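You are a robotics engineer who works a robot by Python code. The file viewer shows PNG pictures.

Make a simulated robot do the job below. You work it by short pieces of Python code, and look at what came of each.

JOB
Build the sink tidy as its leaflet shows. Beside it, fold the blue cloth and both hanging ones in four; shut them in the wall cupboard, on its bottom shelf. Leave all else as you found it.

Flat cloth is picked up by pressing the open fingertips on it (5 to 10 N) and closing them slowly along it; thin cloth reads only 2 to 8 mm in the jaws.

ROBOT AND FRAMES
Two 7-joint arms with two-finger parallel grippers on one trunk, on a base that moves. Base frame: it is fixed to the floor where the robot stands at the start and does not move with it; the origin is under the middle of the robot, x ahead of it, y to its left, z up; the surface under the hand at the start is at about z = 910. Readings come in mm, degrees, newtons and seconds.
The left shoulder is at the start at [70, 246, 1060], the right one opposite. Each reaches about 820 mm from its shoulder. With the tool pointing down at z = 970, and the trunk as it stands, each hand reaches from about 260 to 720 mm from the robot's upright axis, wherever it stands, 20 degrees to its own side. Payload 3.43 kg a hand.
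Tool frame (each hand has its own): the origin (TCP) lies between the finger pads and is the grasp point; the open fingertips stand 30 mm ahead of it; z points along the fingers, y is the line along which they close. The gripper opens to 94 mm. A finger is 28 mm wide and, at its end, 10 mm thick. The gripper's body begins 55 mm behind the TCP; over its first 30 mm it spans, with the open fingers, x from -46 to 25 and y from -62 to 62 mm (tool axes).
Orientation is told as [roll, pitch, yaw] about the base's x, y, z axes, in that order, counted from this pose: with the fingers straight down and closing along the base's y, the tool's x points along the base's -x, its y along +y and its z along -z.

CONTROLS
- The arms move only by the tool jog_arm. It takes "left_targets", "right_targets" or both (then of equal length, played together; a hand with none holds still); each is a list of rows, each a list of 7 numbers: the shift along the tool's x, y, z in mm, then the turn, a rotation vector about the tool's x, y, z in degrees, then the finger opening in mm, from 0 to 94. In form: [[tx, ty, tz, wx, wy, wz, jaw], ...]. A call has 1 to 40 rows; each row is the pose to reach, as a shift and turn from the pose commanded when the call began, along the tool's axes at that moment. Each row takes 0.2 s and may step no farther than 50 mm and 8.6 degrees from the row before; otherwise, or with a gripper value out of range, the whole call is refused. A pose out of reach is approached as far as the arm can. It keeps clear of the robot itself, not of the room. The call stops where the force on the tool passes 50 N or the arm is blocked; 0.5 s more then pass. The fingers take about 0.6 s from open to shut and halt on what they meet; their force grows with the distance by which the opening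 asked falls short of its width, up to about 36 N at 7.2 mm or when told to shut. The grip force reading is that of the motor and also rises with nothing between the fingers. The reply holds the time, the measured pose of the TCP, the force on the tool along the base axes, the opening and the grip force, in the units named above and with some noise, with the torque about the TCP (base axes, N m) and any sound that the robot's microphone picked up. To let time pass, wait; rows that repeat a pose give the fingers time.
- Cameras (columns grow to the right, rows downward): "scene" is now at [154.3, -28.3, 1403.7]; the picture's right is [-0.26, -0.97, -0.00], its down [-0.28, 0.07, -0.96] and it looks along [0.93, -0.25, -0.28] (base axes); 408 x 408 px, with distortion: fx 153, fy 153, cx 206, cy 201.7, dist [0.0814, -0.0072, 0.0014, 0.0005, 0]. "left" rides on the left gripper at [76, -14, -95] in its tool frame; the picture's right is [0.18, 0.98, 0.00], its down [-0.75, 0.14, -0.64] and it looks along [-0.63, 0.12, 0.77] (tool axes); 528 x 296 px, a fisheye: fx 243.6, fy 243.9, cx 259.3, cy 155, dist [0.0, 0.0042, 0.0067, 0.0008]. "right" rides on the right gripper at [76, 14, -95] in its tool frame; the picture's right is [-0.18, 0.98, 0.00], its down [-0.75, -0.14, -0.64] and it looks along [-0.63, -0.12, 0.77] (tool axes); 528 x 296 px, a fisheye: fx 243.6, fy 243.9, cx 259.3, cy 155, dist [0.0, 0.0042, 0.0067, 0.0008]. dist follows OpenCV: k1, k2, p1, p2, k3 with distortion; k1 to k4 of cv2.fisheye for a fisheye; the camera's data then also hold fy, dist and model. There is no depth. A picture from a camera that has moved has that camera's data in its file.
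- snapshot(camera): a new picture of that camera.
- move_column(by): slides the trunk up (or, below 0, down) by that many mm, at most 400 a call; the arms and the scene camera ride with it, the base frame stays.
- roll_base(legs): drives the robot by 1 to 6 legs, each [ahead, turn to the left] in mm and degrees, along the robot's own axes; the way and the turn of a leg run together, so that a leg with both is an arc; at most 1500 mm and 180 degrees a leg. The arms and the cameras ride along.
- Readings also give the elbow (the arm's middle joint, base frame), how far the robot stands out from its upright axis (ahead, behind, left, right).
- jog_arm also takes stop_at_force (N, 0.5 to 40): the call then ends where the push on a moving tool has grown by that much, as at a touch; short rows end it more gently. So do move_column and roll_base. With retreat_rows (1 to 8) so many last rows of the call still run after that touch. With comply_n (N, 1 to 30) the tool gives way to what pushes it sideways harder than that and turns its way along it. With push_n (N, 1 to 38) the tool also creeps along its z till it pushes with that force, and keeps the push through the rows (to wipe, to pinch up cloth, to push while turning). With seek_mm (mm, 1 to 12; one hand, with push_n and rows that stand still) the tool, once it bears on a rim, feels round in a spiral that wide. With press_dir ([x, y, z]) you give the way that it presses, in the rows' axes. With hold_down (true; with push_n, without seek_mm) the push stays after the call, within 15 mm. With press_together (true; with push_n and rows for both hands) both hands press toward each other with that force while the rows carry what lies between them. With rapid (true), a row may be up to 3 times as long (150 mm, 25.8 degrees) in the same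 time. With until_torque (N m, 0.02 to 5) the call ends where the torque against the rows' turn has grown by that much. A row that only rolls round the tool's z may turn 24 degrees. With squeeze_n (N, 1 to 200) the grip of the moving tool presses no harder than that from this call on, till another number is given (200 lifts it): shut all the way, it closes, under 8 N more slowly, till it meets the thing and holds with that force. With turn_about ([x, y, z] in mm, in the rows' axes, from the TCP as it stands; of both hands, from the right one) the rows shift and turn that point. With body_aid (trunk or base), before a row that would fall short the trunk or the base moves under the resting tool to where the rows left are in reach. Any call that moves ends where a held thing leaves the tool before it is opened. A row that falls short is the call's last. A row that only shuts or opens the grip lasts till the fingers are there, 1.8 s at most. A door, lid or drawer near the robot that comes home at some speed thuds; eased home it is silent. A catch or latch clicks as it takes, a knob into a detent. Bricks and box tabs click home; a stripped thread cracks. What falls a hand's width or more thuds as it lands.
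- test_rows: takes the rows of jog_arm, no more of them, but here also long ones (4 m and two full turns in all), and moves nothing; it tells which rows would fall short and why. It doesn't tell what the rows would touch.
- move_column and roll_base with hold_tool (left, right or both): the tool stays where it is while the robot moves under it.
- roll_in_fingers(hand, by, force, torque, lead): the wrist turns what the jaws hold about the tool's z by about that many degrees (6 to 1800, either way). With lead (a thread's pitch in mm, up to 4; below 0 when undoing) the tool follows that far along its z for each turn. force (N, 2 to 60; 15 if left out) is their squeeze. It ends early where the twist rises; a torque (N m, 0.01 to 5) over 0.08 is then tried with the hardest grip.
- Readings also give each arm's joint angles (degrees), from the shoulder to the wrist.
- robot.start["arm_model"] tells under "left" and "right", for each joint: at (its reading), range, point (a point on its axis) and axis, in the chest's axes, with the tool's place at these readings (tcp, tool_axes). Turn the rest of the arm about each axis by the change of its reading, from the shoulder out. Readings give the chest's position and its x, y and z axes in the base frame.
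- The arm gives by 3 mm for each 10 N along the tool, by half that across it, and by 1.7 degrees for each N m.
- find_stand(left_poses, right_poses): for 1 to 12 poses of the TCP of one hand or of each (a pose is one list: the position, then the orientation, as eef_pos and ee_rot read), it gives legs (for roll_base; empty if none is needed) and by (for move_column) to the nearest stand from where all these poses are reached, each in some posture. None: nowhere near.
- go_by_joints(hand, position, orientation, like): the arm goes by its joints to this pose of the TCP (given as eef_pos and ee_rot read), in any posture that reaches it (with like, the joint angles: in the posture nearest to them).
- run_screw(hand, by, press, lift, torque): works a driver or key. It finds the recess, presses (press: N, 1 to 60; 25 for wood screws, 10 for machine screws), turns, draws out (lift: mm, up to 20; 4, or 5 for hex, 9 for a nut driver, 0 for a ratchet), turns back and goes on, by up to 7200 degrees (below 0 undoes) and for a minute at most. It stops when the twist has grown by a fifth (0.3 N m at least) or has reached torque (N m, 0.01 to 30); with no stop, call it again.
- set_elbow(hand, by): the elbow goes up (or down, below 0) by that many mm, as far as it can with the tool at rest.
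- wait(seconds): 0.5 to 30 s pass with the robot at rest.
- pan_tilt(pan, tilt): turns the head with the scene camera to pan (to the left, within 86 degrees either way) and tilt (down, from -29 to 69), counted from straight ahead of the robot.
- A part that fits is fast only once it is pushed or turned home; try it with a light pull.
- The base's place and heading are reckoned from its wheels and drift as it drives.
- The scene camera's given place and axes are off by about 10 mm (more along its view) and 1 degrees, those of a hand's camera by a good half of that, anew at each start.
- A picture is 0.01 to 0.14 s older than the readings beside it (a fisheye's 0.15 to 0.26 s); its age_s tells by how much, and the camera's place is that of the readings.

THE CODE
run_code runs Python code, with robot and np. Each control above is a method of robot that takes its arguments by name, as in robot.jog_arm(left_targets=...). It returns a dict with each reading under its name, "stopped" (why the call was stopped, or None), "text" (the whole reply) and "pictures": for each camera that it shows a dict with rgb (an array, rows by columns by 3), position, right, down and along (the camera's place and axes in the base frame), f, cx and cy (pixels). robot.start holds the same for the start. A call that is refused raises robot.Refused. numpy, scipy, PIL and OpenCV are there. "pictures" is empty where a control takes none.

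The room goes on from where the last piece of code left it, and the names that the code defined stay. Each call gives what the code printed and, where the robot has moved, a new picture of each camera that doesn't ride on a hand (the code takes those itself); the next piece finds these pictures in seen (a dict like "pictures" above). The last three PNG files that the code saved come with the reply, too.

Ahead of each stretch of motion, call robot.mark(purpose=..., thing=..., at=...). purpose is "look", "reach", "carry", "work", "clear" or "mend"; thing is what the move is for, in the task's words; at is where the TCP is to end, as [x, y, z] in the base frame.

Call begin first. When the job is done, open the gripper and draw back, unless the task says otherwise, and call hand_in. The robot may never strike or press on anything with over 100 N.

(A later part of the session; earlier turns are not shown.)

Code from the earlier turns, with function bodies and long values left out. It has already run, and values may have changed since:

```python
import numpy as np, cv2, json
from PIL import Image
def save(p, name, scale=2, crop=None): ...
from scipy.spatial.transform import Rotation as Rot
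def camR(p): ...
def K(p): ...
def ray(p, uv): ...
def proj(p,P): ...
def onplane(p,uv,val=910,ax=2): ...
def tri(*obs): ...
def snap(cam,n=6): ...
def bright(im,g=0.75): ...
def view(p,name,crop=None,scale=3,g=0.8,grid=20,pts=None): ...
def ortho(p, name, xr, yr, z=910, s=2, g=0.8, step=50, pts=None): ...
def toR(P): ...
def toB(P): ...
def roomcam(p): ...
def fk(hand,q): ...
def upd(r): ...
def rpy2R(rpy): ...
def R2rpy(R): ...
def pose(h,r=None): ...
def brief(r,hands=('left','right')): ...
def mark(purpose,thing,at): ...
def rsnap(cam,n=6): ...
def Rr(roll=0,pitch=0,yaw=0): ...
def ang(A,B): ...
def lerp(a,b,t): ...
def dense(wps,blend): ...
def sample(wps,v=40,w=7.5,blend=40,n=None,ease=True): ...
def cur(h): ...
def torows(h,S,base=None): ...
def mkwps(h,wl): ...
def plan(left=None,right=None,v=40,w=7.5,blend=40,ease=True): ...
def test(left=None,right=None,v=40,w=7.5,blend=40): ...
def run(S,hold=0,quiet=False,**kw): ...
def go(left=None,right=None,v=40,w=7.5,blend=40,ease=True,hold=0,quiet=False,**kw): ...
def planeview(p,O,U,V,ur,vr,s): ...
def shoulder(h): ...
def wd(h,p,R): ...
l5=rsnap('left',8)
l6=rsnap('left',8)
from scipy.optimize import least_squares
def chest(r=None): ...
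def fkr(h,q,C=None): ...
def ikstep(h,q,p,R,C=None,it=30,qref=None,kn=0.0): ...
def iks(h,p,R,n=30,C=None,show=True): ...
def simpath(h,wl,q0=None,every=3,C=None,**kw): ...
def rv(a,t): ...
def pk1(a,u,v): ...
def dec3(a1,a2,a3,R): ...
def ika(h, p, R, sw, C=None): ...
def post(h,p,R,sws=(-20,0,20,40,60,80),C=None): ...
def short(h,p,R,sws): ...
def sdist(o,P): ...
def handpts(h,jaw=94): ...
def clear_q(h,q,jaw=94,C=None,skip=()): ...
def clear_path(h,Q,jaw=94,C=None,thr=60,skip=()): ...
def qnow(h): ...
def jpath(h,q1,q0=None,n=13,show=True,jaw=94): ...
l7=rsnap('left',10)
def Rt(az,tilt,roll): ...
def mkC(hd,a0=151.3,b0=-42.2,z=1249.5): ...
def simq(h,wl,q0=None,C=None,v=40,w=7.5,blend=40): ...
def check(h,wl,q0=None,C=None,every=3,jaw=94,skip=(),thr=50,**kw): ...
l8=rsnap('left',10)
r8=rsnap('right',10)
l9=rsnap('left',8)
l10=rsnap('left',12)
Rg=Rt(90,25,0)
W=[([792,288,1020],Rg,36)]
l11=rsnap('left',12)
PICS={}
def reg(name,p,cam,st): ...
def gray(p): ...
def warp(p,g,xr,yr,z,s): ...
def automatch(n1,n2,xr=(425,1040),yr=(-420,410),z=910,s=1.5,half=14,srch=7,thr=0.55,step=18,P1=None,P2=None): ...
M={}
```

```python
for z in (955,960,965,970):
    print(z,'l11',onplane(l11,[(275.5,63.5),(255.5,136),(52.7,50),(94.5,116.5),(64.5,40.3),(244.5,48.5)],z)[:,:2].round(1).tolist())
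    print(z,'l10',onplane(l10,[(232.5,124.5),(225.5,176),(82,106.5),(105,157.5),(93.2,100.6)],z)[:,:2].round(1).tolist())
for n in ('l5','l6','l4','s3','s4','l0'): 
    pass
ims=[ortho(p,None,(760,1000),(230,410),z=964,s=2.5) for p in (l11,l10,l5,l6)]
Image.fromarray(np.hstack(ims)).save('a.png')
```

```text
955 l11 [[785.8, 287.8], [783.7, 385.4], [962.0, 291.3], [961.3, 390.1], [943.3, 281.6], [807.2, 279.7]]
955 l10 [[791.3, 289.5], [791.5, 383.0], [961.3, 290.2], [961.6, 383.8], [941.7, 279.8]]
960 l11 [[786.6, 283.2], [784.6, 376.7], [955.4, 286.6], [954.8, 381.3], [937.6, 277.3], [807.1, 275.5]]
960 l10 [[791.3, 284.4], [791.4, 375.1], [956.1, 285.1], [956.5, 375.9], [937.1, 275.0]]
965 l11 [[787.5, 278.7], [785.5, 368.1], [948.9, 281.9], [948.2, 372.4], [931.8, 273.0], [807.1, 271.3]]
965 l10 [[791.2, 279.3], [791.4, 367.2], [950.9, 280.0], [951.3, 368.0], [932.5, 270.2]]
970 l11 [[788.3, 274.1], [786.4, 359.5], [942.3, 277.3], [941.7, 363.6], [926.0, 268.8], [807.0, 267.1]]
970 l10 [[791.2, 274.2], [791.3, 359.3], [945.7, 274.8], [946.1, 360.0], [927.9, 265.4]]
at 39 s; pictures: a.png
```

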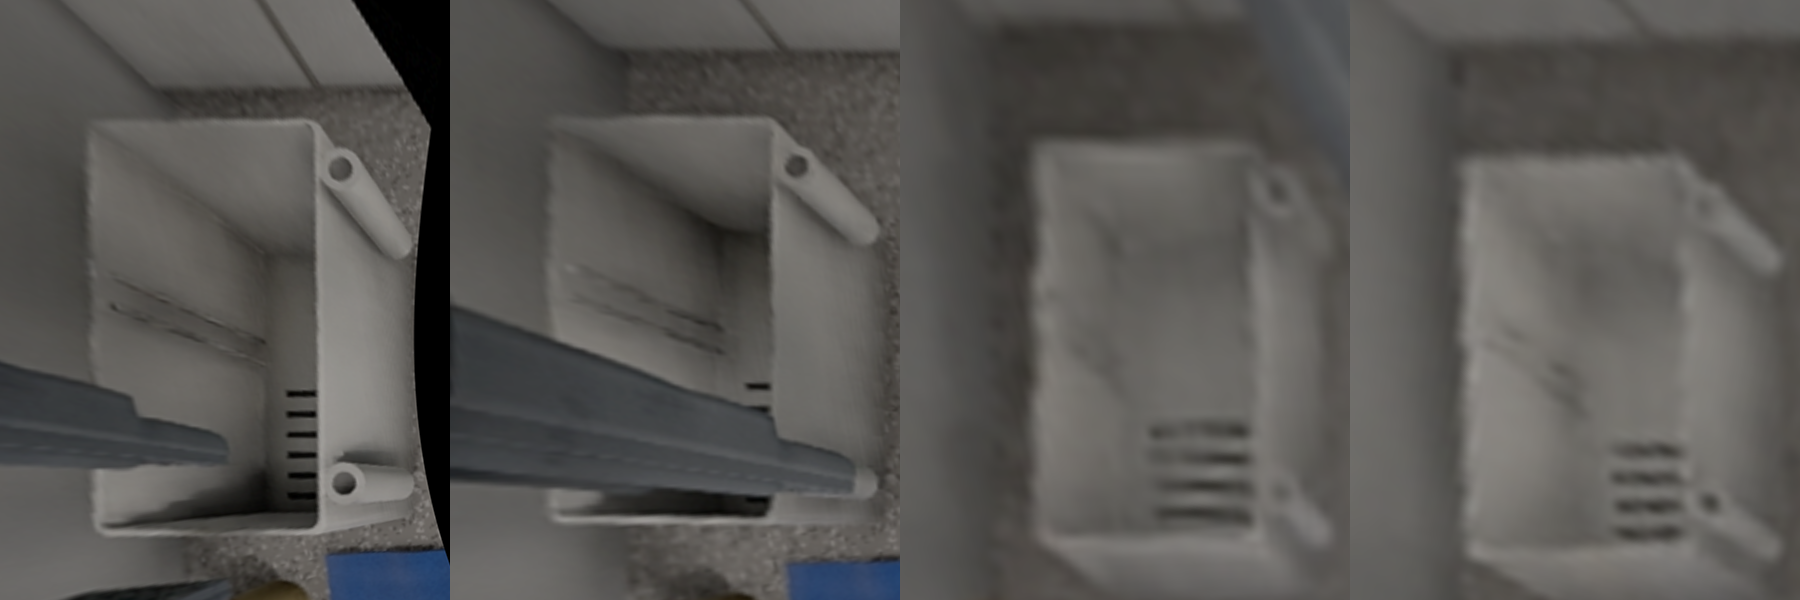

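```python
def shift(a,b,box=(40,10,280,90)):
    A=gray(a)[box[1]:box[3],box[0]:box[2]]; B=gray(b)[box[1]:box[3],box[0]:box[2]]
    return np.round(cv2.phaseCorrelate(A,B,cv2.createHanningWindow(A.shape[::-1],cv2.CV_32F))[0],2).tolist()
a=rsnap('left',6); print(shift(l11,a),a['position']-l11['position'],a['age_s'])
brief(robot.wait(seconds=0.5),('left',))
b=rsnap('left',8); print(shift(l11,b),b['position']-l11['position'])
for p in (l9,l10,l11,b): print(p['position'],np.round(p['right'],3).tolist(),np.round(p['along'],3).tolist())
```

```text
[0.01, 0.02] [0. 0. 0.] 0.26
t 39.7 stopped: None
  left p [ 791.6  288.1 1019.9] rpy [  0.  -24.7  90.1] F [-0.4 -0.2  0.3] T [0.0, -0.06, -0.03] gap 35.0 gf 0.0 elb [ 548.4  232.7 1424. ] q [149.  39. -23.  96. 106.  59. -74.]
  base [146.8 -40.2] hd -30.3 chest z 1249.6
[-0.3, -0.07] [-0.1 -0.1  0.1]
[ 670.3  107.3 1126.6] [0.352, -0.936, 0.018] [-0.667, -0.264, -0.697]
[ 789.5  120.5 1120.9] [-0.983, -0.179, -0.037] [-0.119, 0.779, -0.615]
[ 805.6  179.5 1074.1] [-0.983, -0.168, -0.078] [-0.119, 0.894, -0.431]
[ 805.5  179.4 1074.2] [-0.983, -0.168, -0.078] [-0.119, 0.894, -0.431]
at 40 s; pictures: scene
```

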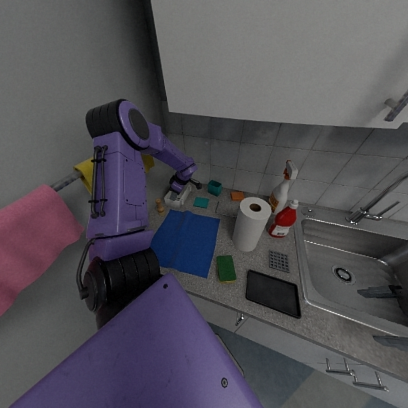

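```python
l11=reg('l11',b,'left',2)
def toolcam(p,h,r=None):
    P,R=pose(h,r); q=dict(p); q['position']=R.T@(p['position']-P)
    for k in ('right','down','along'): q[k]=R.T@p[k]
    return q
TC={'left':toolcam(l11,'left')}
print({k:np.round(TC['left'][k],4).tolist() for k in ('position','right','down','along')})
def tv(p,h,name,crop,scale,gap,g=0.8):
    q=dict(TC[h]); q['rgb']=p['rgb']
    pts=[(x,s*(gap/2+d),z) for x in (-14,14) for s in (-1,1) for d in (0,10) for z in (30,)]+[(x,s*gap/2,z) for x in (14,) for s in (-1,1) for z in (0,-30)]
    view(q,name,crop,scale,grid=10,pts=pts,g=g)
tv(l11,'left','a.png',(170,80,340,200),8,35)
tv(l8,'left','b.png',(110,70,390,200),5,93.9)
```

```text
{'position': [76.104, -13.7182, -94.7722], 'right': [0.1835, 0.983, 0.0011], 'down': [-0.7527, 0.1411, -0.6431], 'along': [-0.6324, 0.1172, 0.7657]}
at 40 s; pictures: a.png, b.png
```

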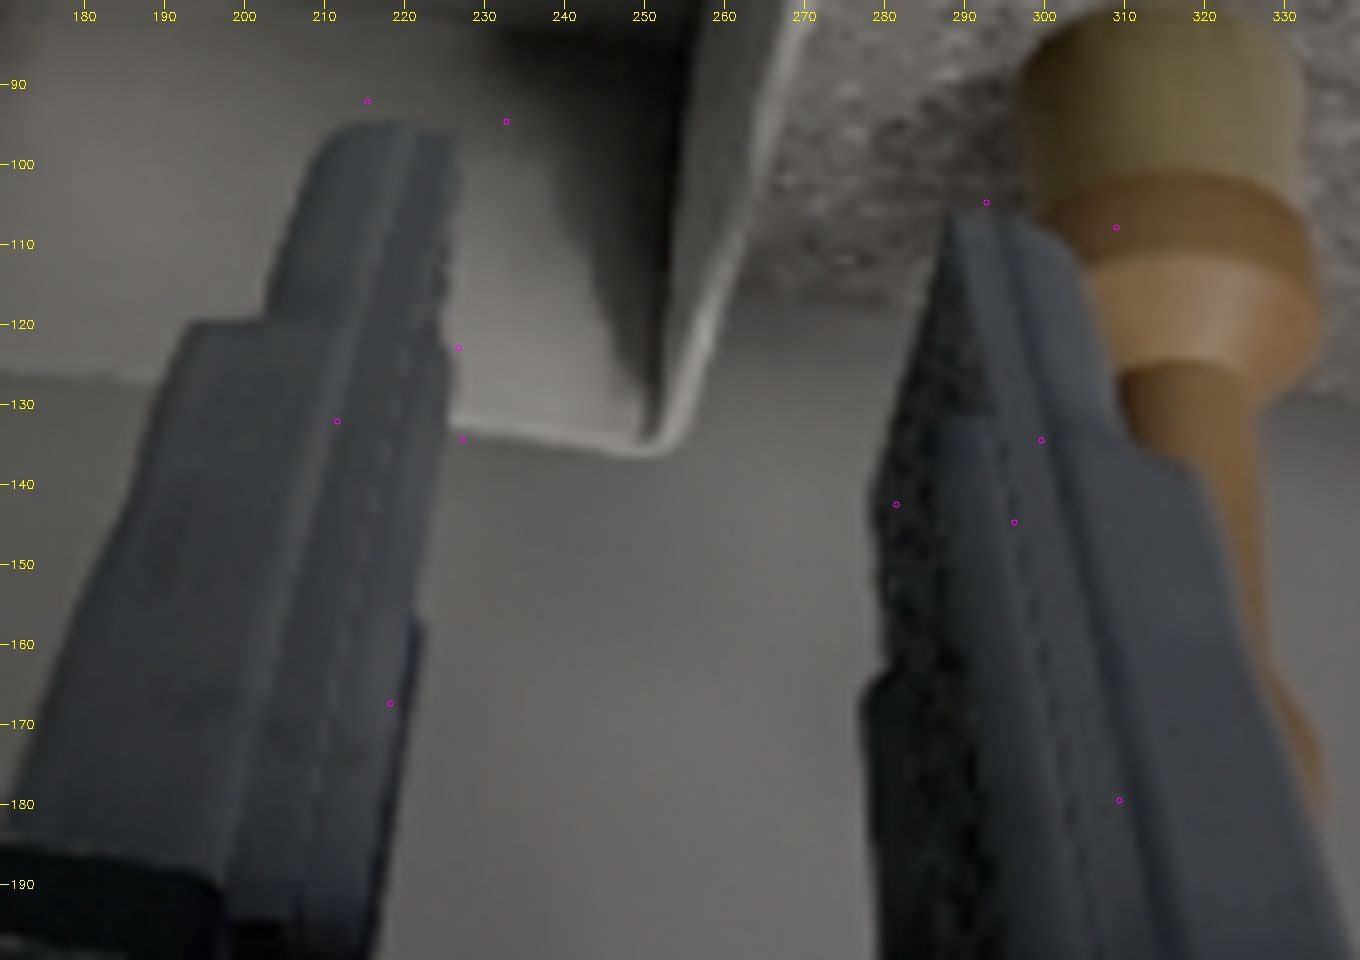

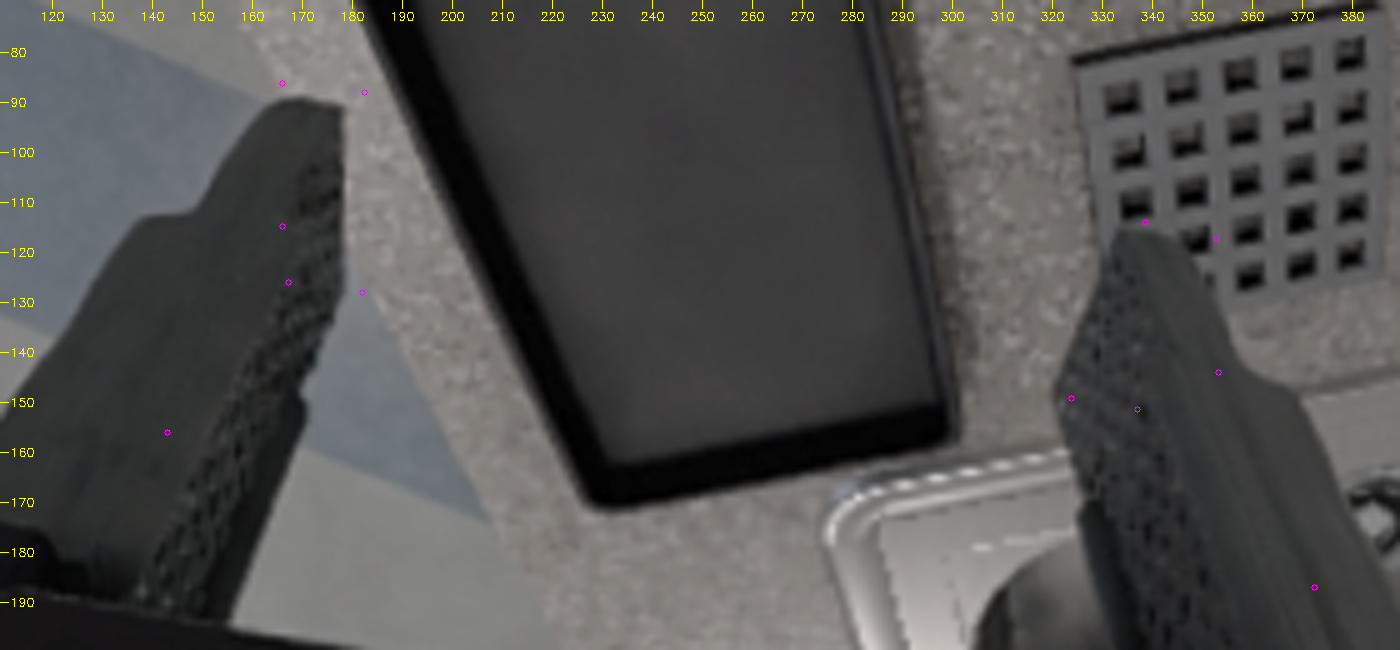

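```python
Rg=Rt(91,25,0)
mark('reach','sink tidy body',[786,314,963])
go(left=[([786.5,300,993],Rg,28),([786,314,963],Rg,28)],v=25,blend=15)
def grip(h,jaw=0,rows=1,**kw):
    p,R=cur(h); return run({h:[(p,R,jaw)]*rows},**kw)
r=grip('left',0,2)
l12=rsnap('left',6); view(l12,'a.png',None,2.5)
```

```text
t 41.3 stopped: None
  left p [786.2 314.3 963.3] rpy [  0.2 -25.1  90.9] F [0.2 0.  1. ] T [-0.04, 0.0, 0.01] gap 29.0 gf 0.0 elb [ 567.7  244.2 1389. ] q [141.  44. -22.  92. 103.  54. -70.]
  >> left joints allow a turn about the tool's z of: [100.0, -270.0]
  base [146.8 -40.2] hd -30.3 chest z 1249.6
t 42.0 stopped: None
  left p [786.3 314.3 963.2] rpy [  0.2 -25.1  90.8] F [ 0.1 -0.1  1.4] T [-0.05, -0.02, -0.03] gap 6.9 gf 36.1 elb [ 567.7  244.2 1389. ] q [141.  44. -22.  92. 103.  54. -70.]
  >> left joints allow a turn about the tool's z of: [100.0, -270.0]
  base [146.8 -40.2] hd -30.3 chest z 1249.6
at 42 s; pictures: scene, a.png
```

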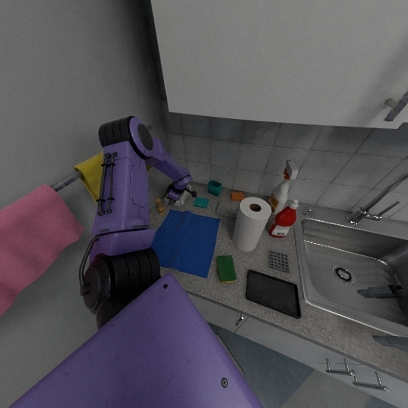

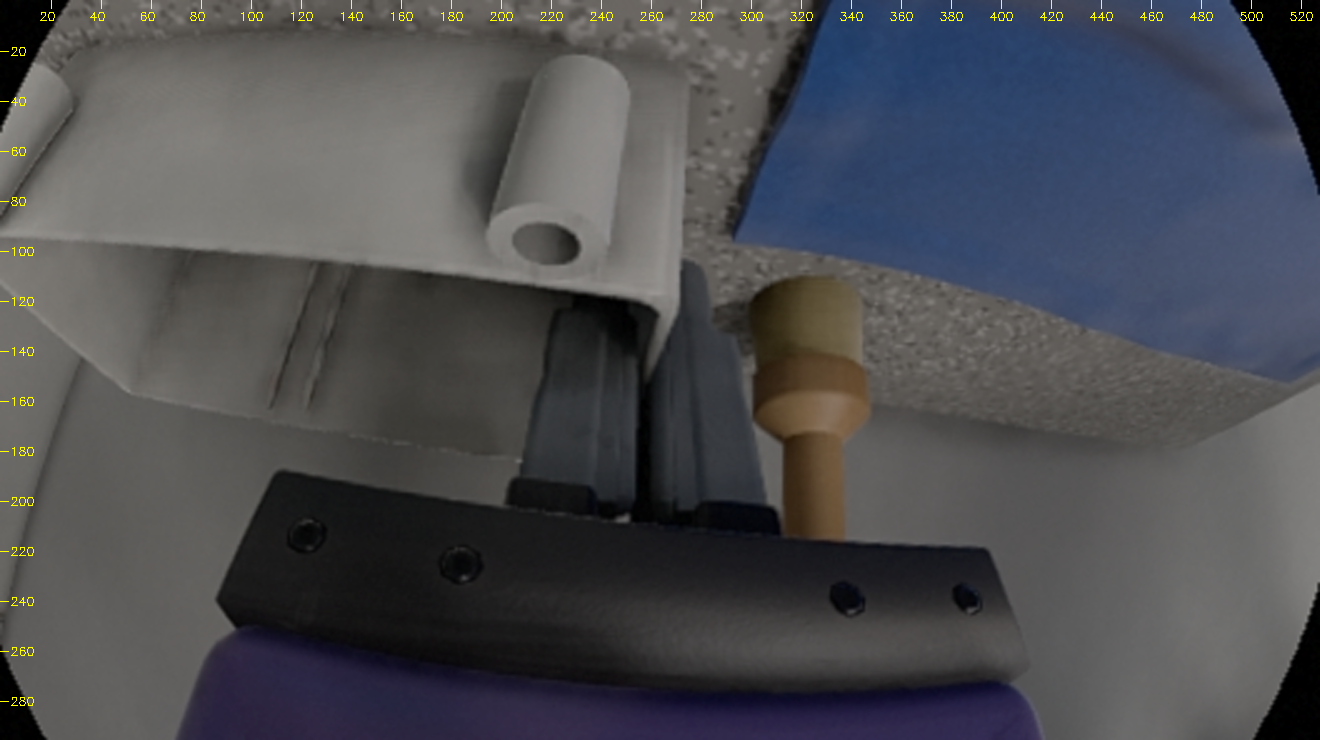

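```python
HELD={'left':[], 'right':[]}
_hp=handpts
def handpts(h,jaw=94): return _hp(h,jaw)+HELD[h]
def hold_pts(h,P,r=3):
    p,R=pose(h); HELD[h]=[tuple(R.T@(np.array(x,float)-p))+(r,'held') for x in P]
GB=pose('left')
hold_pts('left',[(a,b,z) for a in (786,866,947) for b in (265,322,368) for z in (913,962)])
ims=[ortho(p,None,(440,580),(-320,-110),z=z,s=3.5) for p in (l8,r8) for z in (921,)]+[ortho(p,None,(440,580),(-320,-110),z=921,s=3.5) for p in (l9,l7)]
Image.fromarray(np.vstack([np.hstack(ims[:2]),np.hstack(ims[2:])])).save('a.png')
W=[([786,305,1012],Rt(91,25,0)),([720,215,1025],Rt(100,25,0)),([570,90,1020],Rt(125,25,0)),([475,-60,1015],Rt(160,25,0)),([470,-170,1010],Rt(178,25,0)),([510,-292,1000],Rt(181,25,0))]
q=check('left',W,every=3,jaw=8,blend=60)
test(left=W,blend=60)
```

```text
2 [ 751.  257. 1019.] [152, 35, -23, 105, 106, 60, -63] elb [ 539.  222. 1440.] 
  5 [ 670.  173. 1023.] [155, 27, -15, 120, 111, 62, -41] elb [ 522.  191. 1467.] 
  8 [ 582.   96. 1020.] [155, 23, -3, 131, 119, 62, -16] elb [ 515.  168. 1477.] 
  11 [ 515.    3. 1017.] [149, 20, 13, 132, 134, 59, 12] elb [ 527.  135. 1469.] 
  14 [ 473. -102. 1013.] [141, 13, 27, 125, 149, 52, 37] elb [ 536.   81. 1453.] 
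  17 [ 486. -218. 1006.] [130, 2, 34, 104, 157, 55, 47] elb [ 538.   14. 1418.] 
  20 [ 510. -292. 1000.] [122, -6, 35, 84, 156, 65, 46] elb [ 534.  -32. 1379.] 
  clear: {'leftwall': (43, 'held', 0), 'counter': (23, 'held', 0), 'yellow': (39, 'fore', 0), 'roll': (0, 'cam', 11), 'brush': (19, 'held', 1), 'gsponge': (11, 'held', 17)}
21 rows: every row is in reach
at 42 s; pictures: scene, a.png
```

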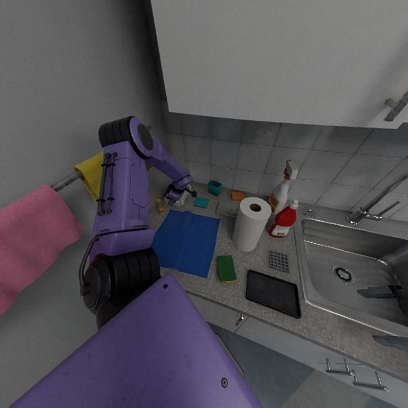

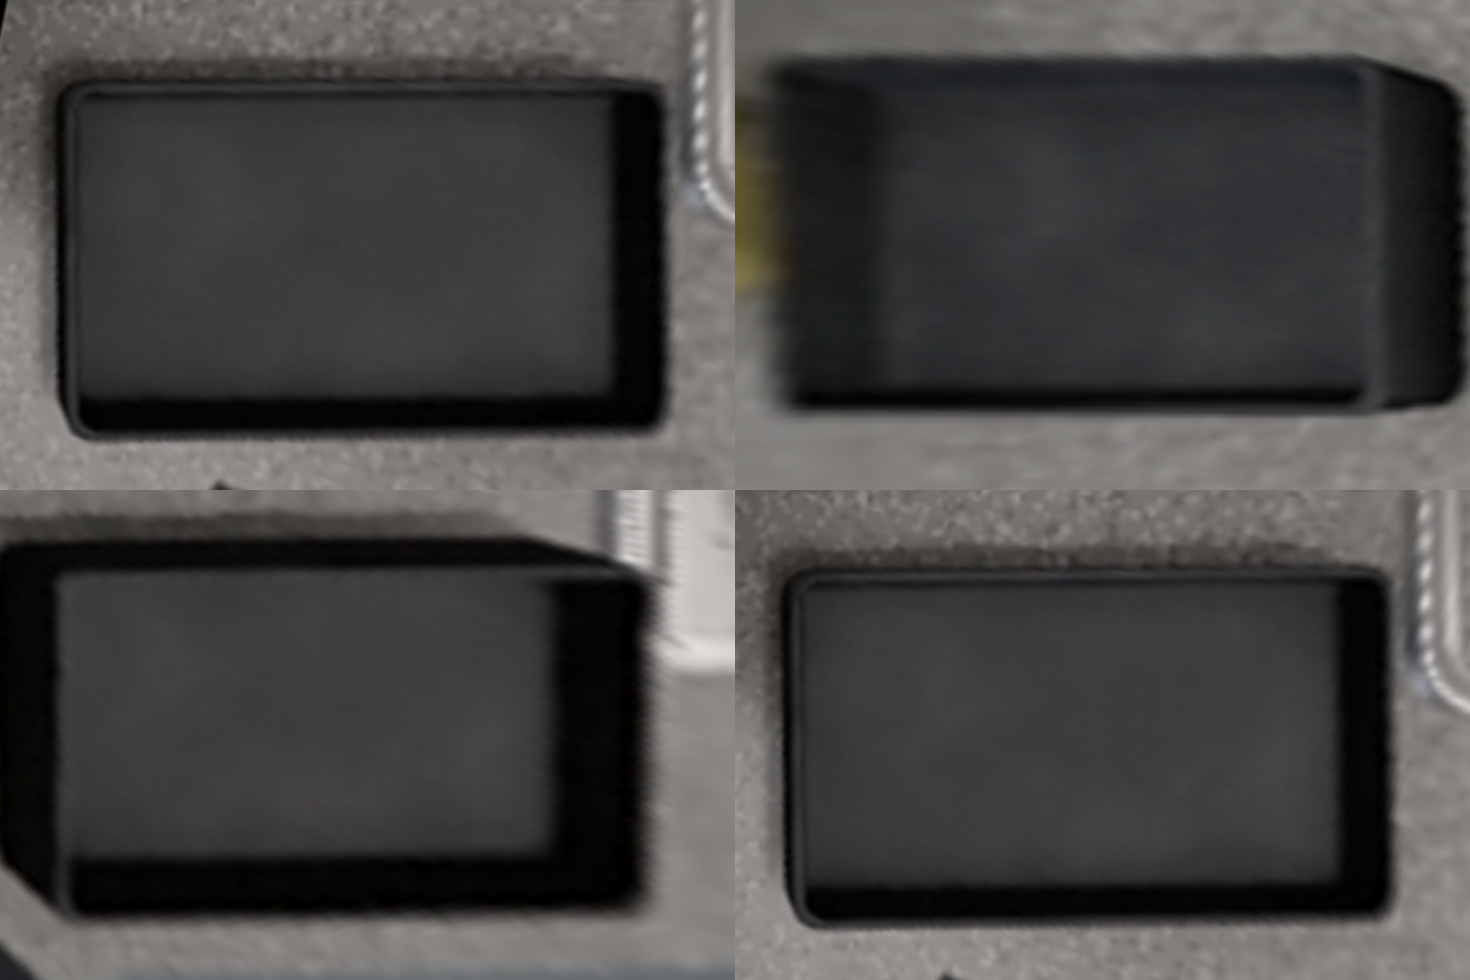

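```python
W=[([786,305,1015],Rt(91,25,0)),([710,215,1028],Rt(100,25,0)),([550,105,1025],Rt(118,25,0)),([455,-20,1022],Rt(145,25,0)),([450,-140,1018],Rt(172,25,0)),([490,-270,1012],Rt(181,25,0)),([518,-296,990],Rt(181,25,0))]
q=check('left',W,every=3,jaw=8,blend=60)
r=test(left=W,blend=60)
```

```text
2 [ 751.  264. 1021.] [153, 35, -24, 105, 106, 59, -64] elb [ 536.  225. 1442.] 
  5 [ 668.  186. 1027.] [157, 27, -18, 122, 109, 61, -44] elb [ 514.  196. 1472.] 
  8 [ 575.  121. 1025.] [159, 23, -7, 136, 115, 60, -21] elb [ 499.  176. 1488.] 
  11 [ 499.   37. 1023.] [154, 20, 11, 140, 128, 59, 6] elb [ 510.  147. 1483.] 
  14 [ 455.  -58. 1021.] [145, 15, 26, 133, 143, 54, 30] elb [ 526.  100. 1467.] 
  17 [ 459. -164. 1017.] [136, 7, 34, 117, 154, 52, 45] elb [ 534.   46. 1442.] 
  20 [ 495. -271. 1007.] [125, -3, 36, 92, 156, 61, 48] elb [ 534.  -17. 1396.] 
  22 [ 518. -296.  990.] [119, -6, 35, 81, 155, 66, 45] elb [ 538.  -36. 1367.] 
  clear: {'leftwall': (42, 'held', 0), 'counter': (23, 'held', 0), 'yellow': (38, 'fore', 0), 'roll': (34, 'cam', 11), 'brush': (14, 'held', 2), 'gsponge': (18, 'held', 19)}
23 rows: every row is in reach
at 42 s; pictures: scene
```

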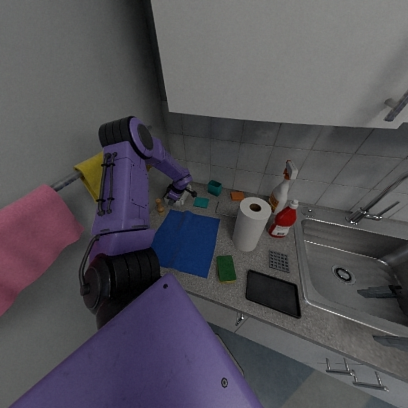

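```python
W=[([787,300,1012],Rt(91,25,0)),([745,205,1028],Rt(96,25,0)),([550,105,1025],Rt(118,25,0)),([455,-20,1022],Rt(145,25,0)),([450,-140,1018],Rt(172,25,0)),([490,-270,1015],Rt(181,25,0)),([518,-296,992],Rt(181,25,0))]
q=check('left',W,every=30,jaw=8,blend=60)
mark('carry','sink tidy body',[518,-296,966])
go(left=W,blend=60)
def settle(): upd(robot.wait(seconds=0.5))
settle()
l13=reg('l13',rsnap('left',8),'left',2); r13=reg('r13',rsnap('right',8),'right',2)
view(l13,'a.png',None,2.6); view(r13,'b.png',(170,70,370,220),6,grid=10)
```

```text
22 [ 518. -296.  992.] [119, -6, 35, 81, 155, 66, 45] elb [ 538.  -35. 1368.] 
  clear: {'leftwall': (45, 'held', 0), 'counter': (22, 'held', 0), 'yellow': (39, 'fore', 0), 'roll': (33, 'cam', 11), 'brush': (26, 'finger', 0), 'gsponge': (21, 'held', 19)}
t 47.2 stopped: None
  left p [ 516.7 -295.8  990.4] rpy [   0.1  -24.9 -179.1] F [ 0.1 -0.2 -0.3] T [-0.07, -0.05, 0.01] gap 6.9 gf 36.3 elb [ 565.5  -12.9 1345. ] q [113.   1.  44.  82. 138.  68.  54.]
  >> left joints allow a turn about the tool's z of: [230.0, -130.0]
  base [146.8 -40.1] hd -30.3 chest z 1248.8
at 48 s; pictures: scene, a.png, b.png
```

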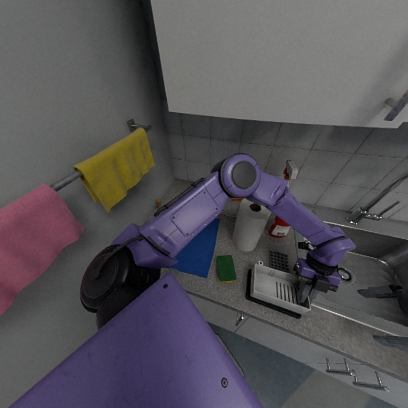

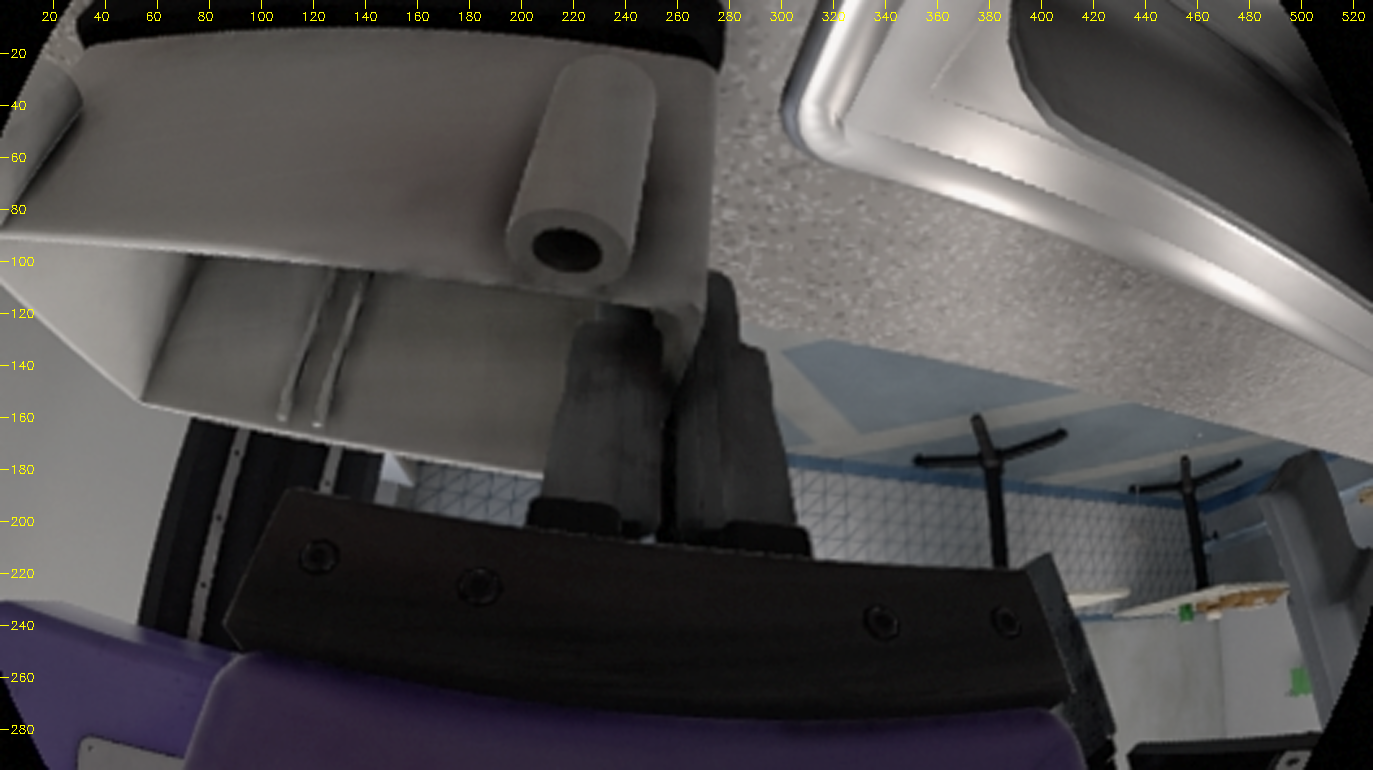

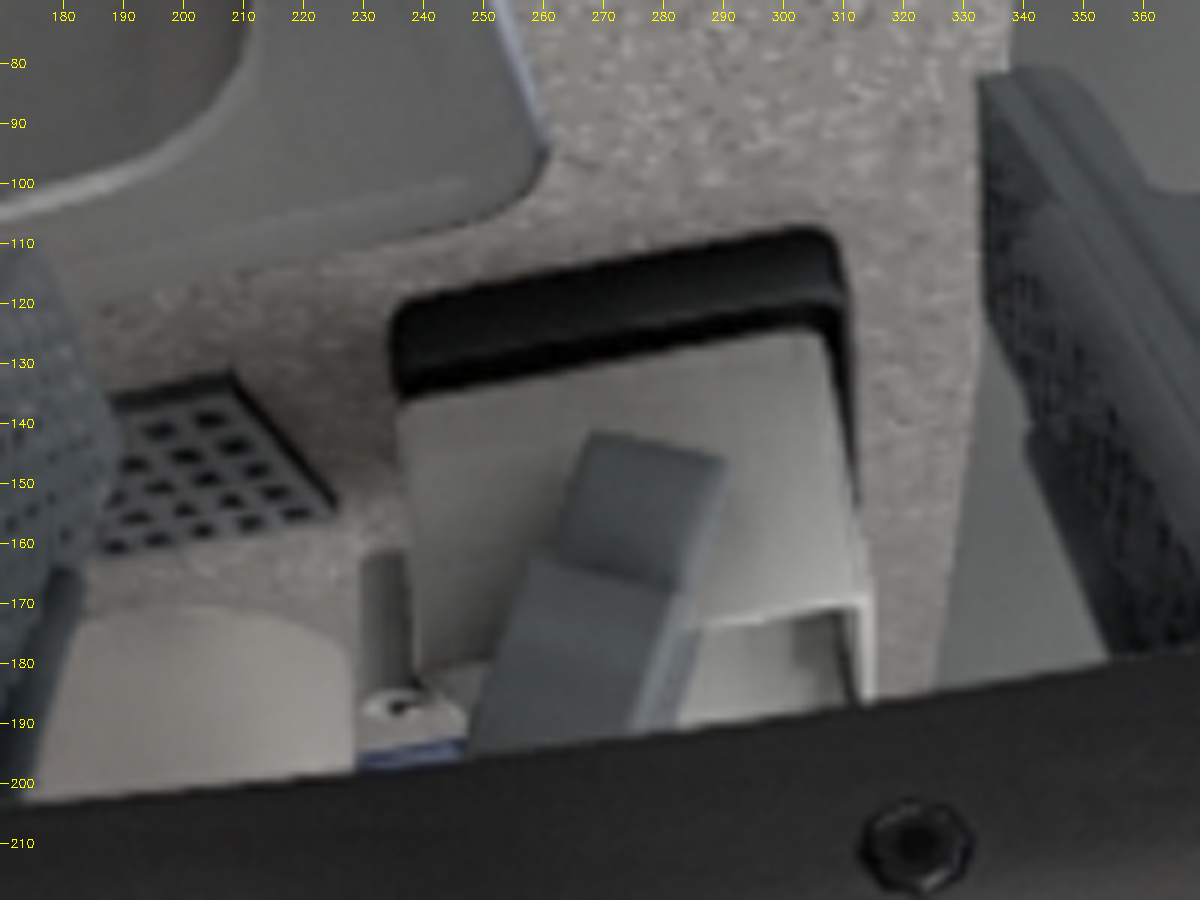

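```python
def pview(p,O,U,V,ur,vr,s=5,step=10,g=0.7,name=None,pts=None):
    q=dict(p); q['rgb']=bright(p['rgb'],g)
    im=planeview(q,O,U,V,ur,vr,s); o=im.copy()
    sg=lambda X:int(np.sign(np.sum(X)))
    for u in range(int(np.ceil(ur[0]/step))*step,int(ur[1]),step):
        x=int((u-ur[0])*s); cv2.line(o,(x,0),(x,im.shape[0]),(255,255,0),1); cv2.putText(im,str(u*sg(U)),(x+1,10),0,0.36,(255,255,0),1)
    for v in range(int(np.ceil(vr[0]/step))*step,int(vr[1]),step):
        y=int((vr[1]-v)*s); cv2.line(o,(0,y),(im.shape[1],y),(255,255,0),1); cv2.putText(im,str(v*sg(V)),(1,y-1),0,0.36,(255,255,0),1)
    im=cv2.addWeighted(im,.82,o,.18,0)
    if pts is not None:
        for X in pts:
            d=ray(p,proj(p,X))[0]; n=np.cross(U,V); Y=p['position']+d*((np.array(O)-p['position'])@n)/(d@n)-O
            cv2.circle(im,(int((Y@np.array(U)-ur[0])*s),int((vr[1]-Y@np.array(V))*s)),3,(255,0,255),1)
    if name: Image.fromarray(im).save(name)
    return im
def vA(p,a,br,zr,s=5,name=None,**k): return pview(p,[a,0,0],[0,-1,0],[0,0,1],(-br[1],-br[0]),zr,s,name=name,**k)   # plane a=const, seen from the front
def vB(p,b,ar,zr,s=5,name=None,**k): return pview(p,[0,b,0],[1,0,0],[0,0,1],ar,zr,s,name=name,**k)
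def vZ(p,z,ar,br,s=5,name=None,**k): return pview(p,[0,0,z],[0,-1,0],[1,0,0],(-br[1],-br[0]),ar,s,name=name,**k)
vB(r13,-299,(440,590),(895,1010),7,'a.png')
vA(l13,556,(-320,-110),(895,1010),6,'b.png')
s13=reg('s13',rsnap('scene',8),'scene',2); view(s13,'c.png',(235,245,325,325),10,grid=10)
```

```text
at 48 s; pictures: a.png, b.png, c.png
```

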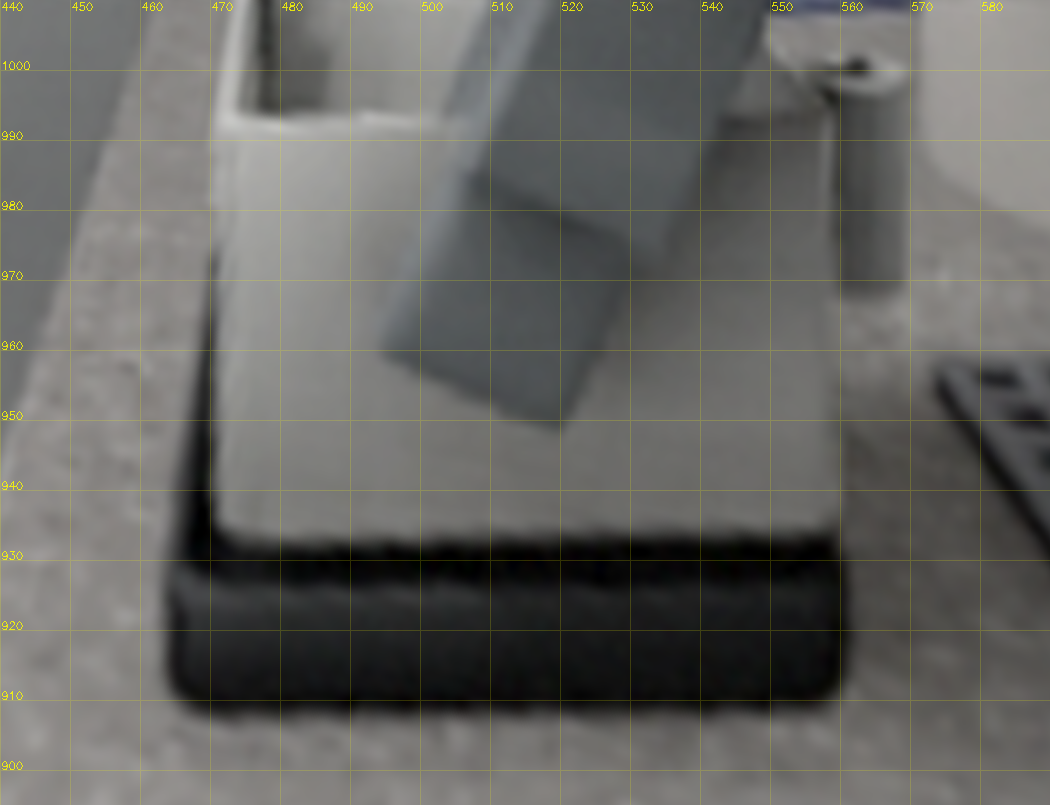

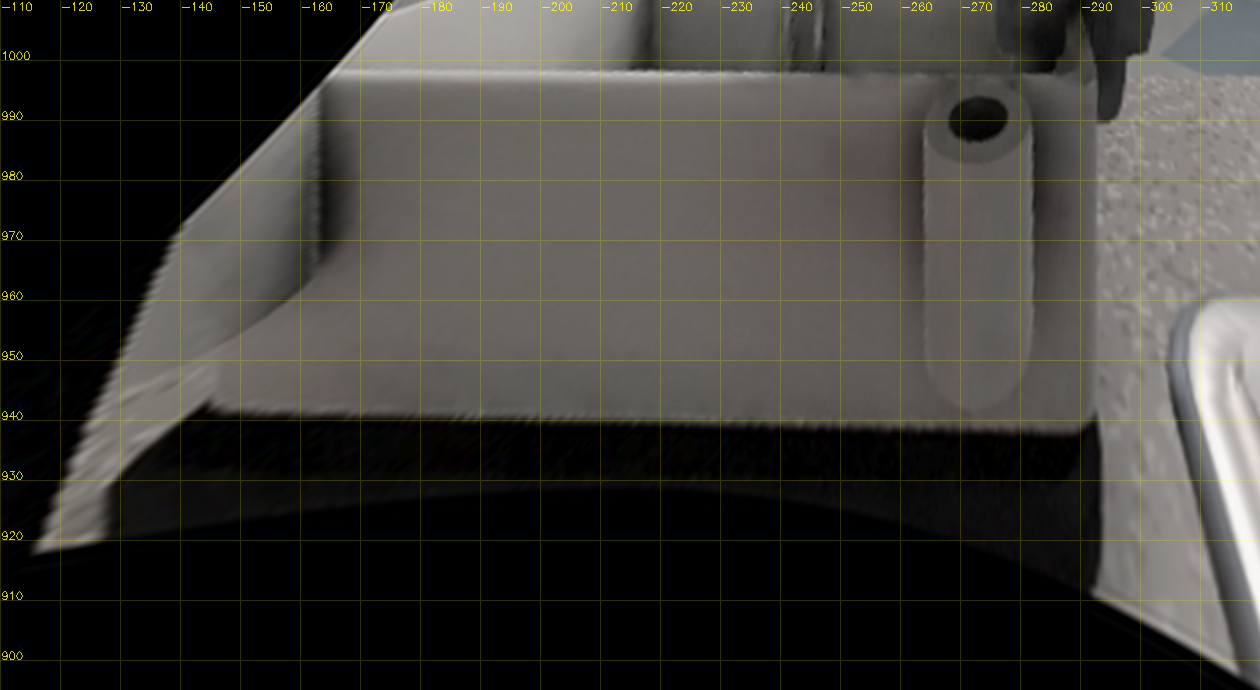

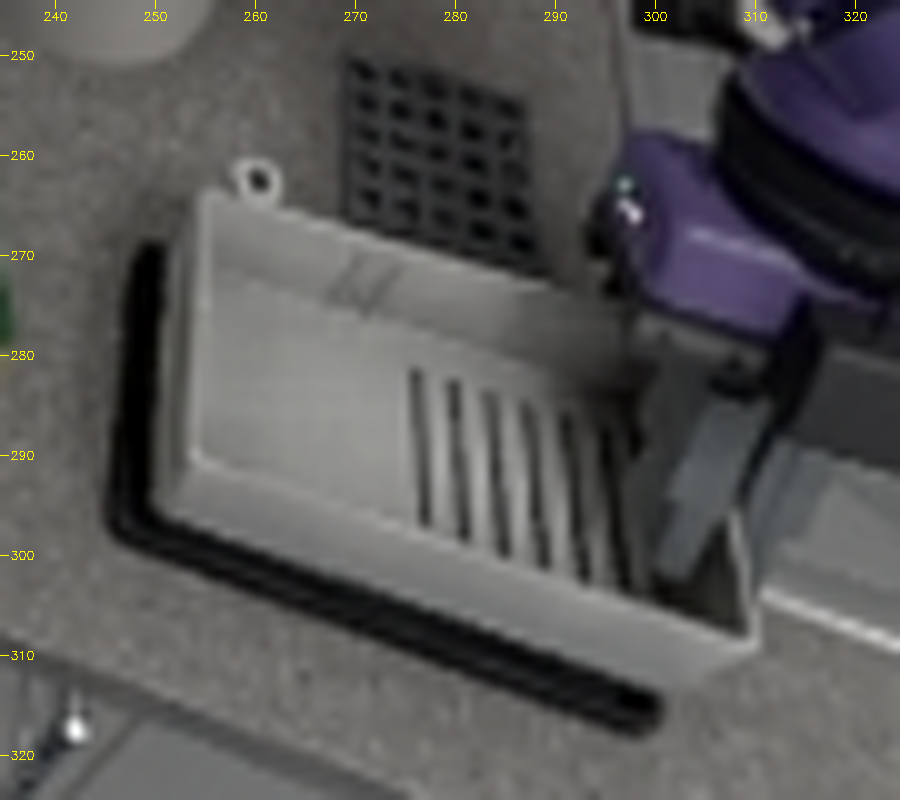

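```python
reg('l12',l12,'left',2)
ims=[ortho(p,None,(420,620),(-420,-280),z=910,s=3.5) for p in (l8,l13,r13)]
Image.fromarray(np.hstack(ims)).save('a.png')
ims=[ortho(p,None,(640,840),(270,410),z=910,s=3.5) for p in (l10,l11,l12)]
Image.fromarray(np.hstack(ims)).save('b.png')
for a,b in [('l11','l12'),('l8','l13'),('l13','r13'),('l8','r13'),('r13','r0')]:
    M[a,b]=m=automatch(a,b,half=9,srch=10,step=8,thr=0.55)
    print(a,b,len(m), (np.median([x[5] for x in m],0),np.std([x[5] for x in m],0),np.mean([x[4] for x in m],0),round(float(np.mean([x[6] for x in m])),2)) if m else '')
```

```text
l11 l12 211 (array([ 2.2, -0.8,  0. ]), array([1.4, 1.3, 0. ]), array([588.4, 359. , 910. ]), 0.89)
l8 l13 62 (array([2. , 0.2, 0. ]), array([1.5, 2.3, 0. ]), array([ 479.4, -348.5,  910. ]), 0.81)
l13 r13 1 (array([5.8, 4.9, 0. ]), array([0., 0., 0.]), array([ 477.3, -312.7,  910. ]), 0.69)
l8 r13 26 (array([ 4.1, -8.7,  0. ]), array([3.6, 7. , 0. ]), array([ 652.1, -270.5,  910. ]), 0.71)
r13 r0 44 (array([-8.6, -5.2,  0. ]), array([3.7, 4.7, 0. ]), array([ 661.3, -297.4,  910. ]), 0.73)
at 48 s; pictures: a.png, b.png
```

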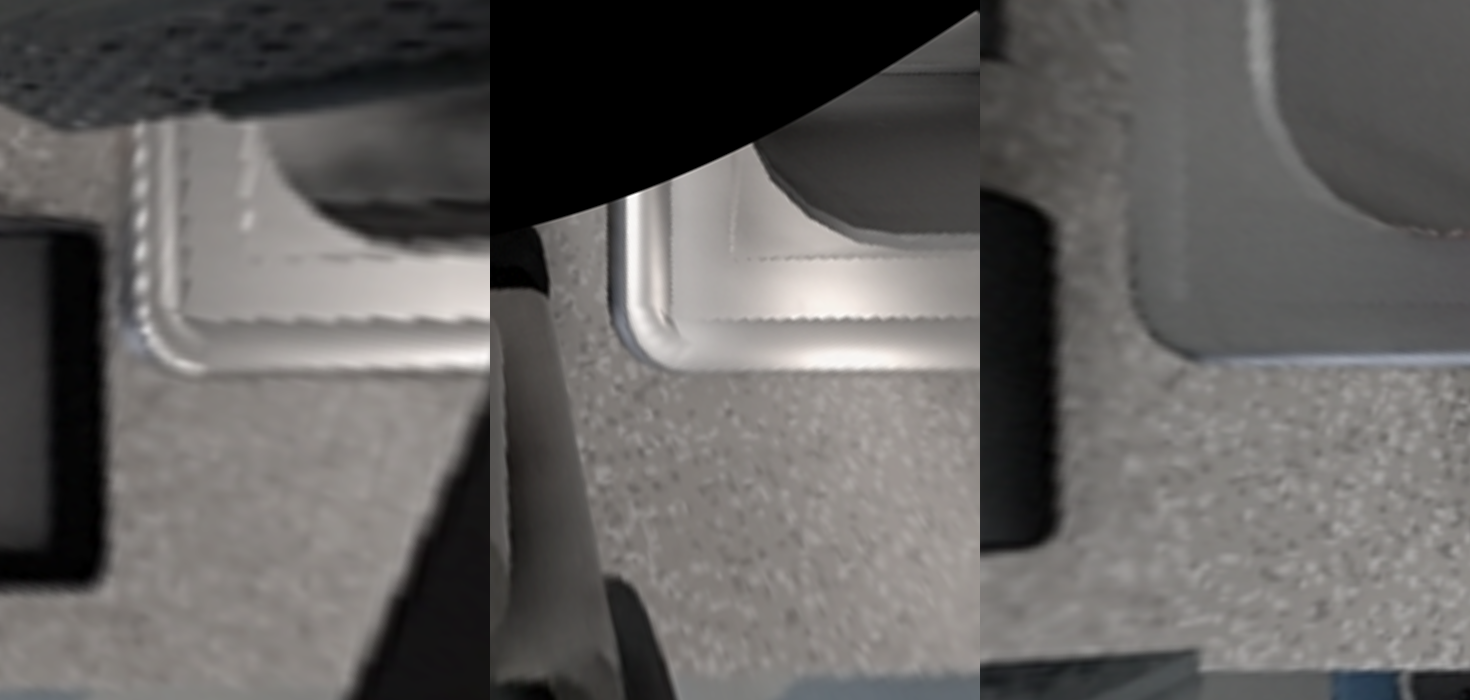

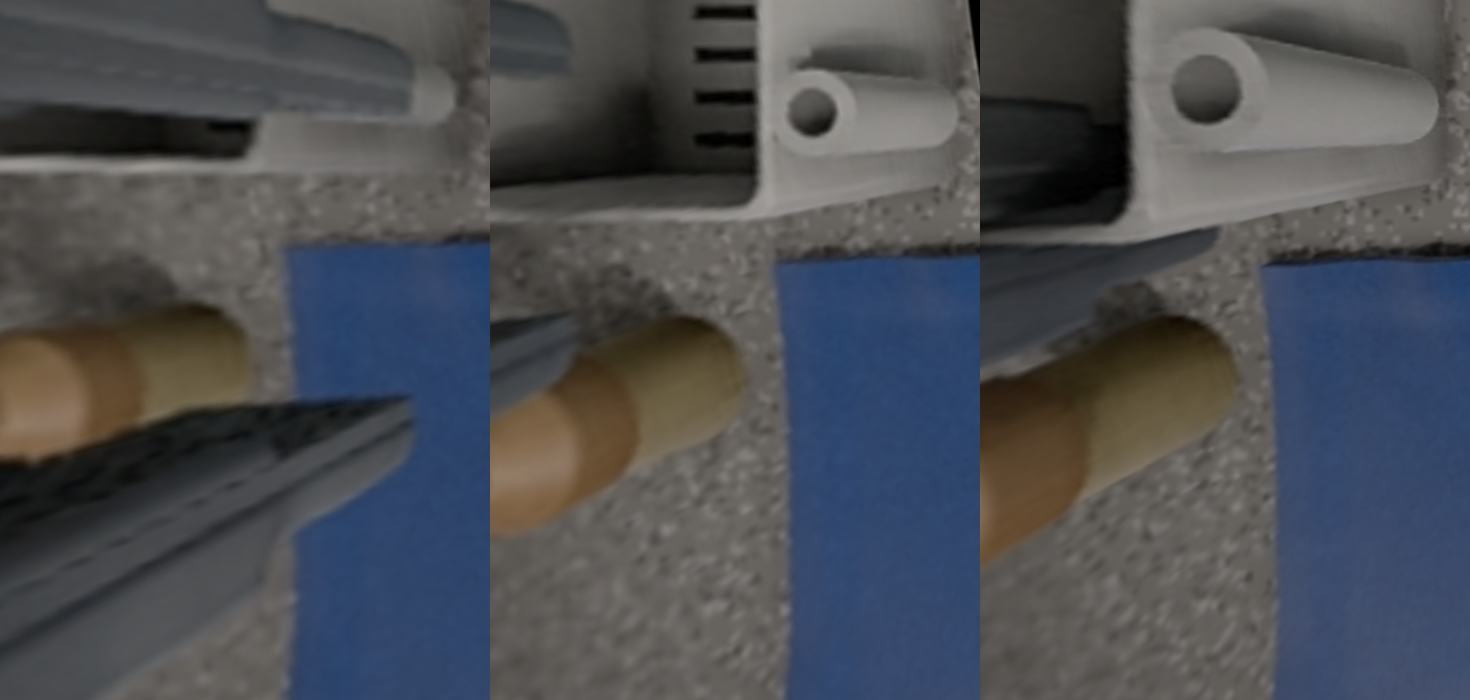

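```python
CAL={'left':np.zeros(6),'right':np.zeros(6),'scene':np.zeros(6)}
def corr(p,x):
    q=dict(p); R=camR(p); R2=R@Rot.from_rotvec(np.radians(x[3:])).as_matrix()
    q['position']=p['position']+R@x[:3]; q['right'],q['down'],q['along']=R2.T; return q
def wmove(p,x):
    q=dict(p); Rw=Rot.from_rotvec(np.radians(x[3:])).as_matrix(); q['position']=p['position']+x[:3]
    for k in ('right','down','along'): q[k]=Rw@p[k]
    return q
TC['right']=toolcam(r13,'right')
tv(r13,'right','a.png',(130,60,400,200),5,93.9)
FING={'left':[((1,-17.5),(227.3,96)),((1,17.5),(288,106)),((-1,17.5),(278,142)),((1,-47),(178,90.5)),((1,47),(332.5,115)),((-1,-47),(178.5,126)),((-1,47),(320.3,147))],'right':[]}
LOOSE={'l10':6,'l9':6,'l12':2}
TIES=[]  # free 3D points: list of [(name,uv),...]
def ba(pairs,zc0=910,zs=5,verbose=True):
    ms=[]
    for k in pairs:
        m=M[k]
        if len(m)>60: m=[m[i] for i in np.linspace(0,len(m)-1,60).astype(int)]
        if m: ms.append((k[0],np.array([x[1] for x in m]),k[1],np.array([x[3] for x in m])))
    names=sorted({n for m in ms for n in (m[0],m[2])}|{n for t in TIES for n,_ in t}); N=len(names)
    def unpack(x):
        cal={'left':x[:6],'right':x[6:12]}
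        return cal,{n:wmove(corr(PICS[n][0],cal[PICS[n][1]]),x[15+6*i:21+6*i]) for i,n in enumerate(names)}
    def res(x,parts=False):
        cal,P=unpack(x); zc=zc0+x[12]; R=[]
        for a,ua,b,ub in ms:
            A=onplane(P[a],ua,zc); B=onplane(P[b],ub,zc); X=(A+B)/2
            R.append(np.r_[(proj(P[a],X)-ua).ravel(),(proj(P[b],X)-ub).ravel()]/0.5)
        for t in TIES:
            X,_=tri(*[(P[n],uv) for n,uv in t]); R.append(np.concatenate([proj(P[n],X)[0]-uv for n,uv in t])/0.5)
        for h in FING:
            c=corr(TC[h],cal[h])
            if FING[h]: R.append(np.concatenate([proj(c,[s*(13+x[13]),y,30+x[14]])[0]-uv for (s,y),uv in FING[h]])/0.6)
        if parts: return R
        pri=[x[:3]/4,x[3:6]/.6,x[6:9]/4,x[9:12]/.6,[x[12]/zs,x[13]/1,x[14]/.7]]
        for i,n in enumerate(names):
            k=LOOSE.get(n,1); pri+=[x[15+6*i:18+6*i]/(0.5*k),x[18+6*i:21+6*i]/(0.1*k)]
        return np.concatenate(R+pri)
    s=least_squares(res,np.zeros(15+6*N),loss='soft_l1',f_scale=1.0,max_nfev=40)
    cov=np.linalg.pinv(s.jac.T@s.jac); sd=np.sqrt(np.diag(cov)); x=s.x
    if verbose:
        print('left',np.round(x[:6],2).tolist(),'+-',np.round(sd[:6],2).tolist()); print('right',np.round(x[6:12],2).tolist(),'+-',np.round(sd[6:12],2).tolist())
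        print('zc',round(zc0+x[12],2),'+-',round(sd[12],2),'finger',np.round(x[13:15],2).tolist())
        for i,n in enumerate(names): print(' ',n,np.round(x[15+6*i:21+6*i],2).tolist())
        print('median res',[round(float(np.median(np.abs(r))),2) for r in res(x,True)])
    return x,unpack(x)[1]
x,PP=ba([('l10','l11'),('l11','l12'),('l8','l13')])
```

```text
left [2.68, -1.54, -0.54, -0.66, 0.02, 0.08] +- [0.75, 0.78, 0.86, 0.22, 0.27, 0.18]
right [0.0, 0.0, -0.0, -0.0, 0.0, -0.0] +- [4.0, 4.0, 4.0, 0.6, 0.6, 0.6]
zc 911.01 +- 1.29 finger [-0.13, 0.25]
  l10 [-1.52, 0.22, -0.59, -0.07, -0.18, 0.75]
  l11 [0.01, 0.05, -0.08, -0.0, 0.01, -0.0]
  l12 [0.11, -0.23, 0.92, 0.04, 0.06, -0.03]
  l13 [-0.3, -0.24, 0.03, -0.02, 0.04, 0.06]
  l8 [0.3, 0.24, -0.11, 0.04, 0.0, -0.0]
median res [0.05, 0.09, 0.14, 0.69]
at 48 s; pictures: a.png
```

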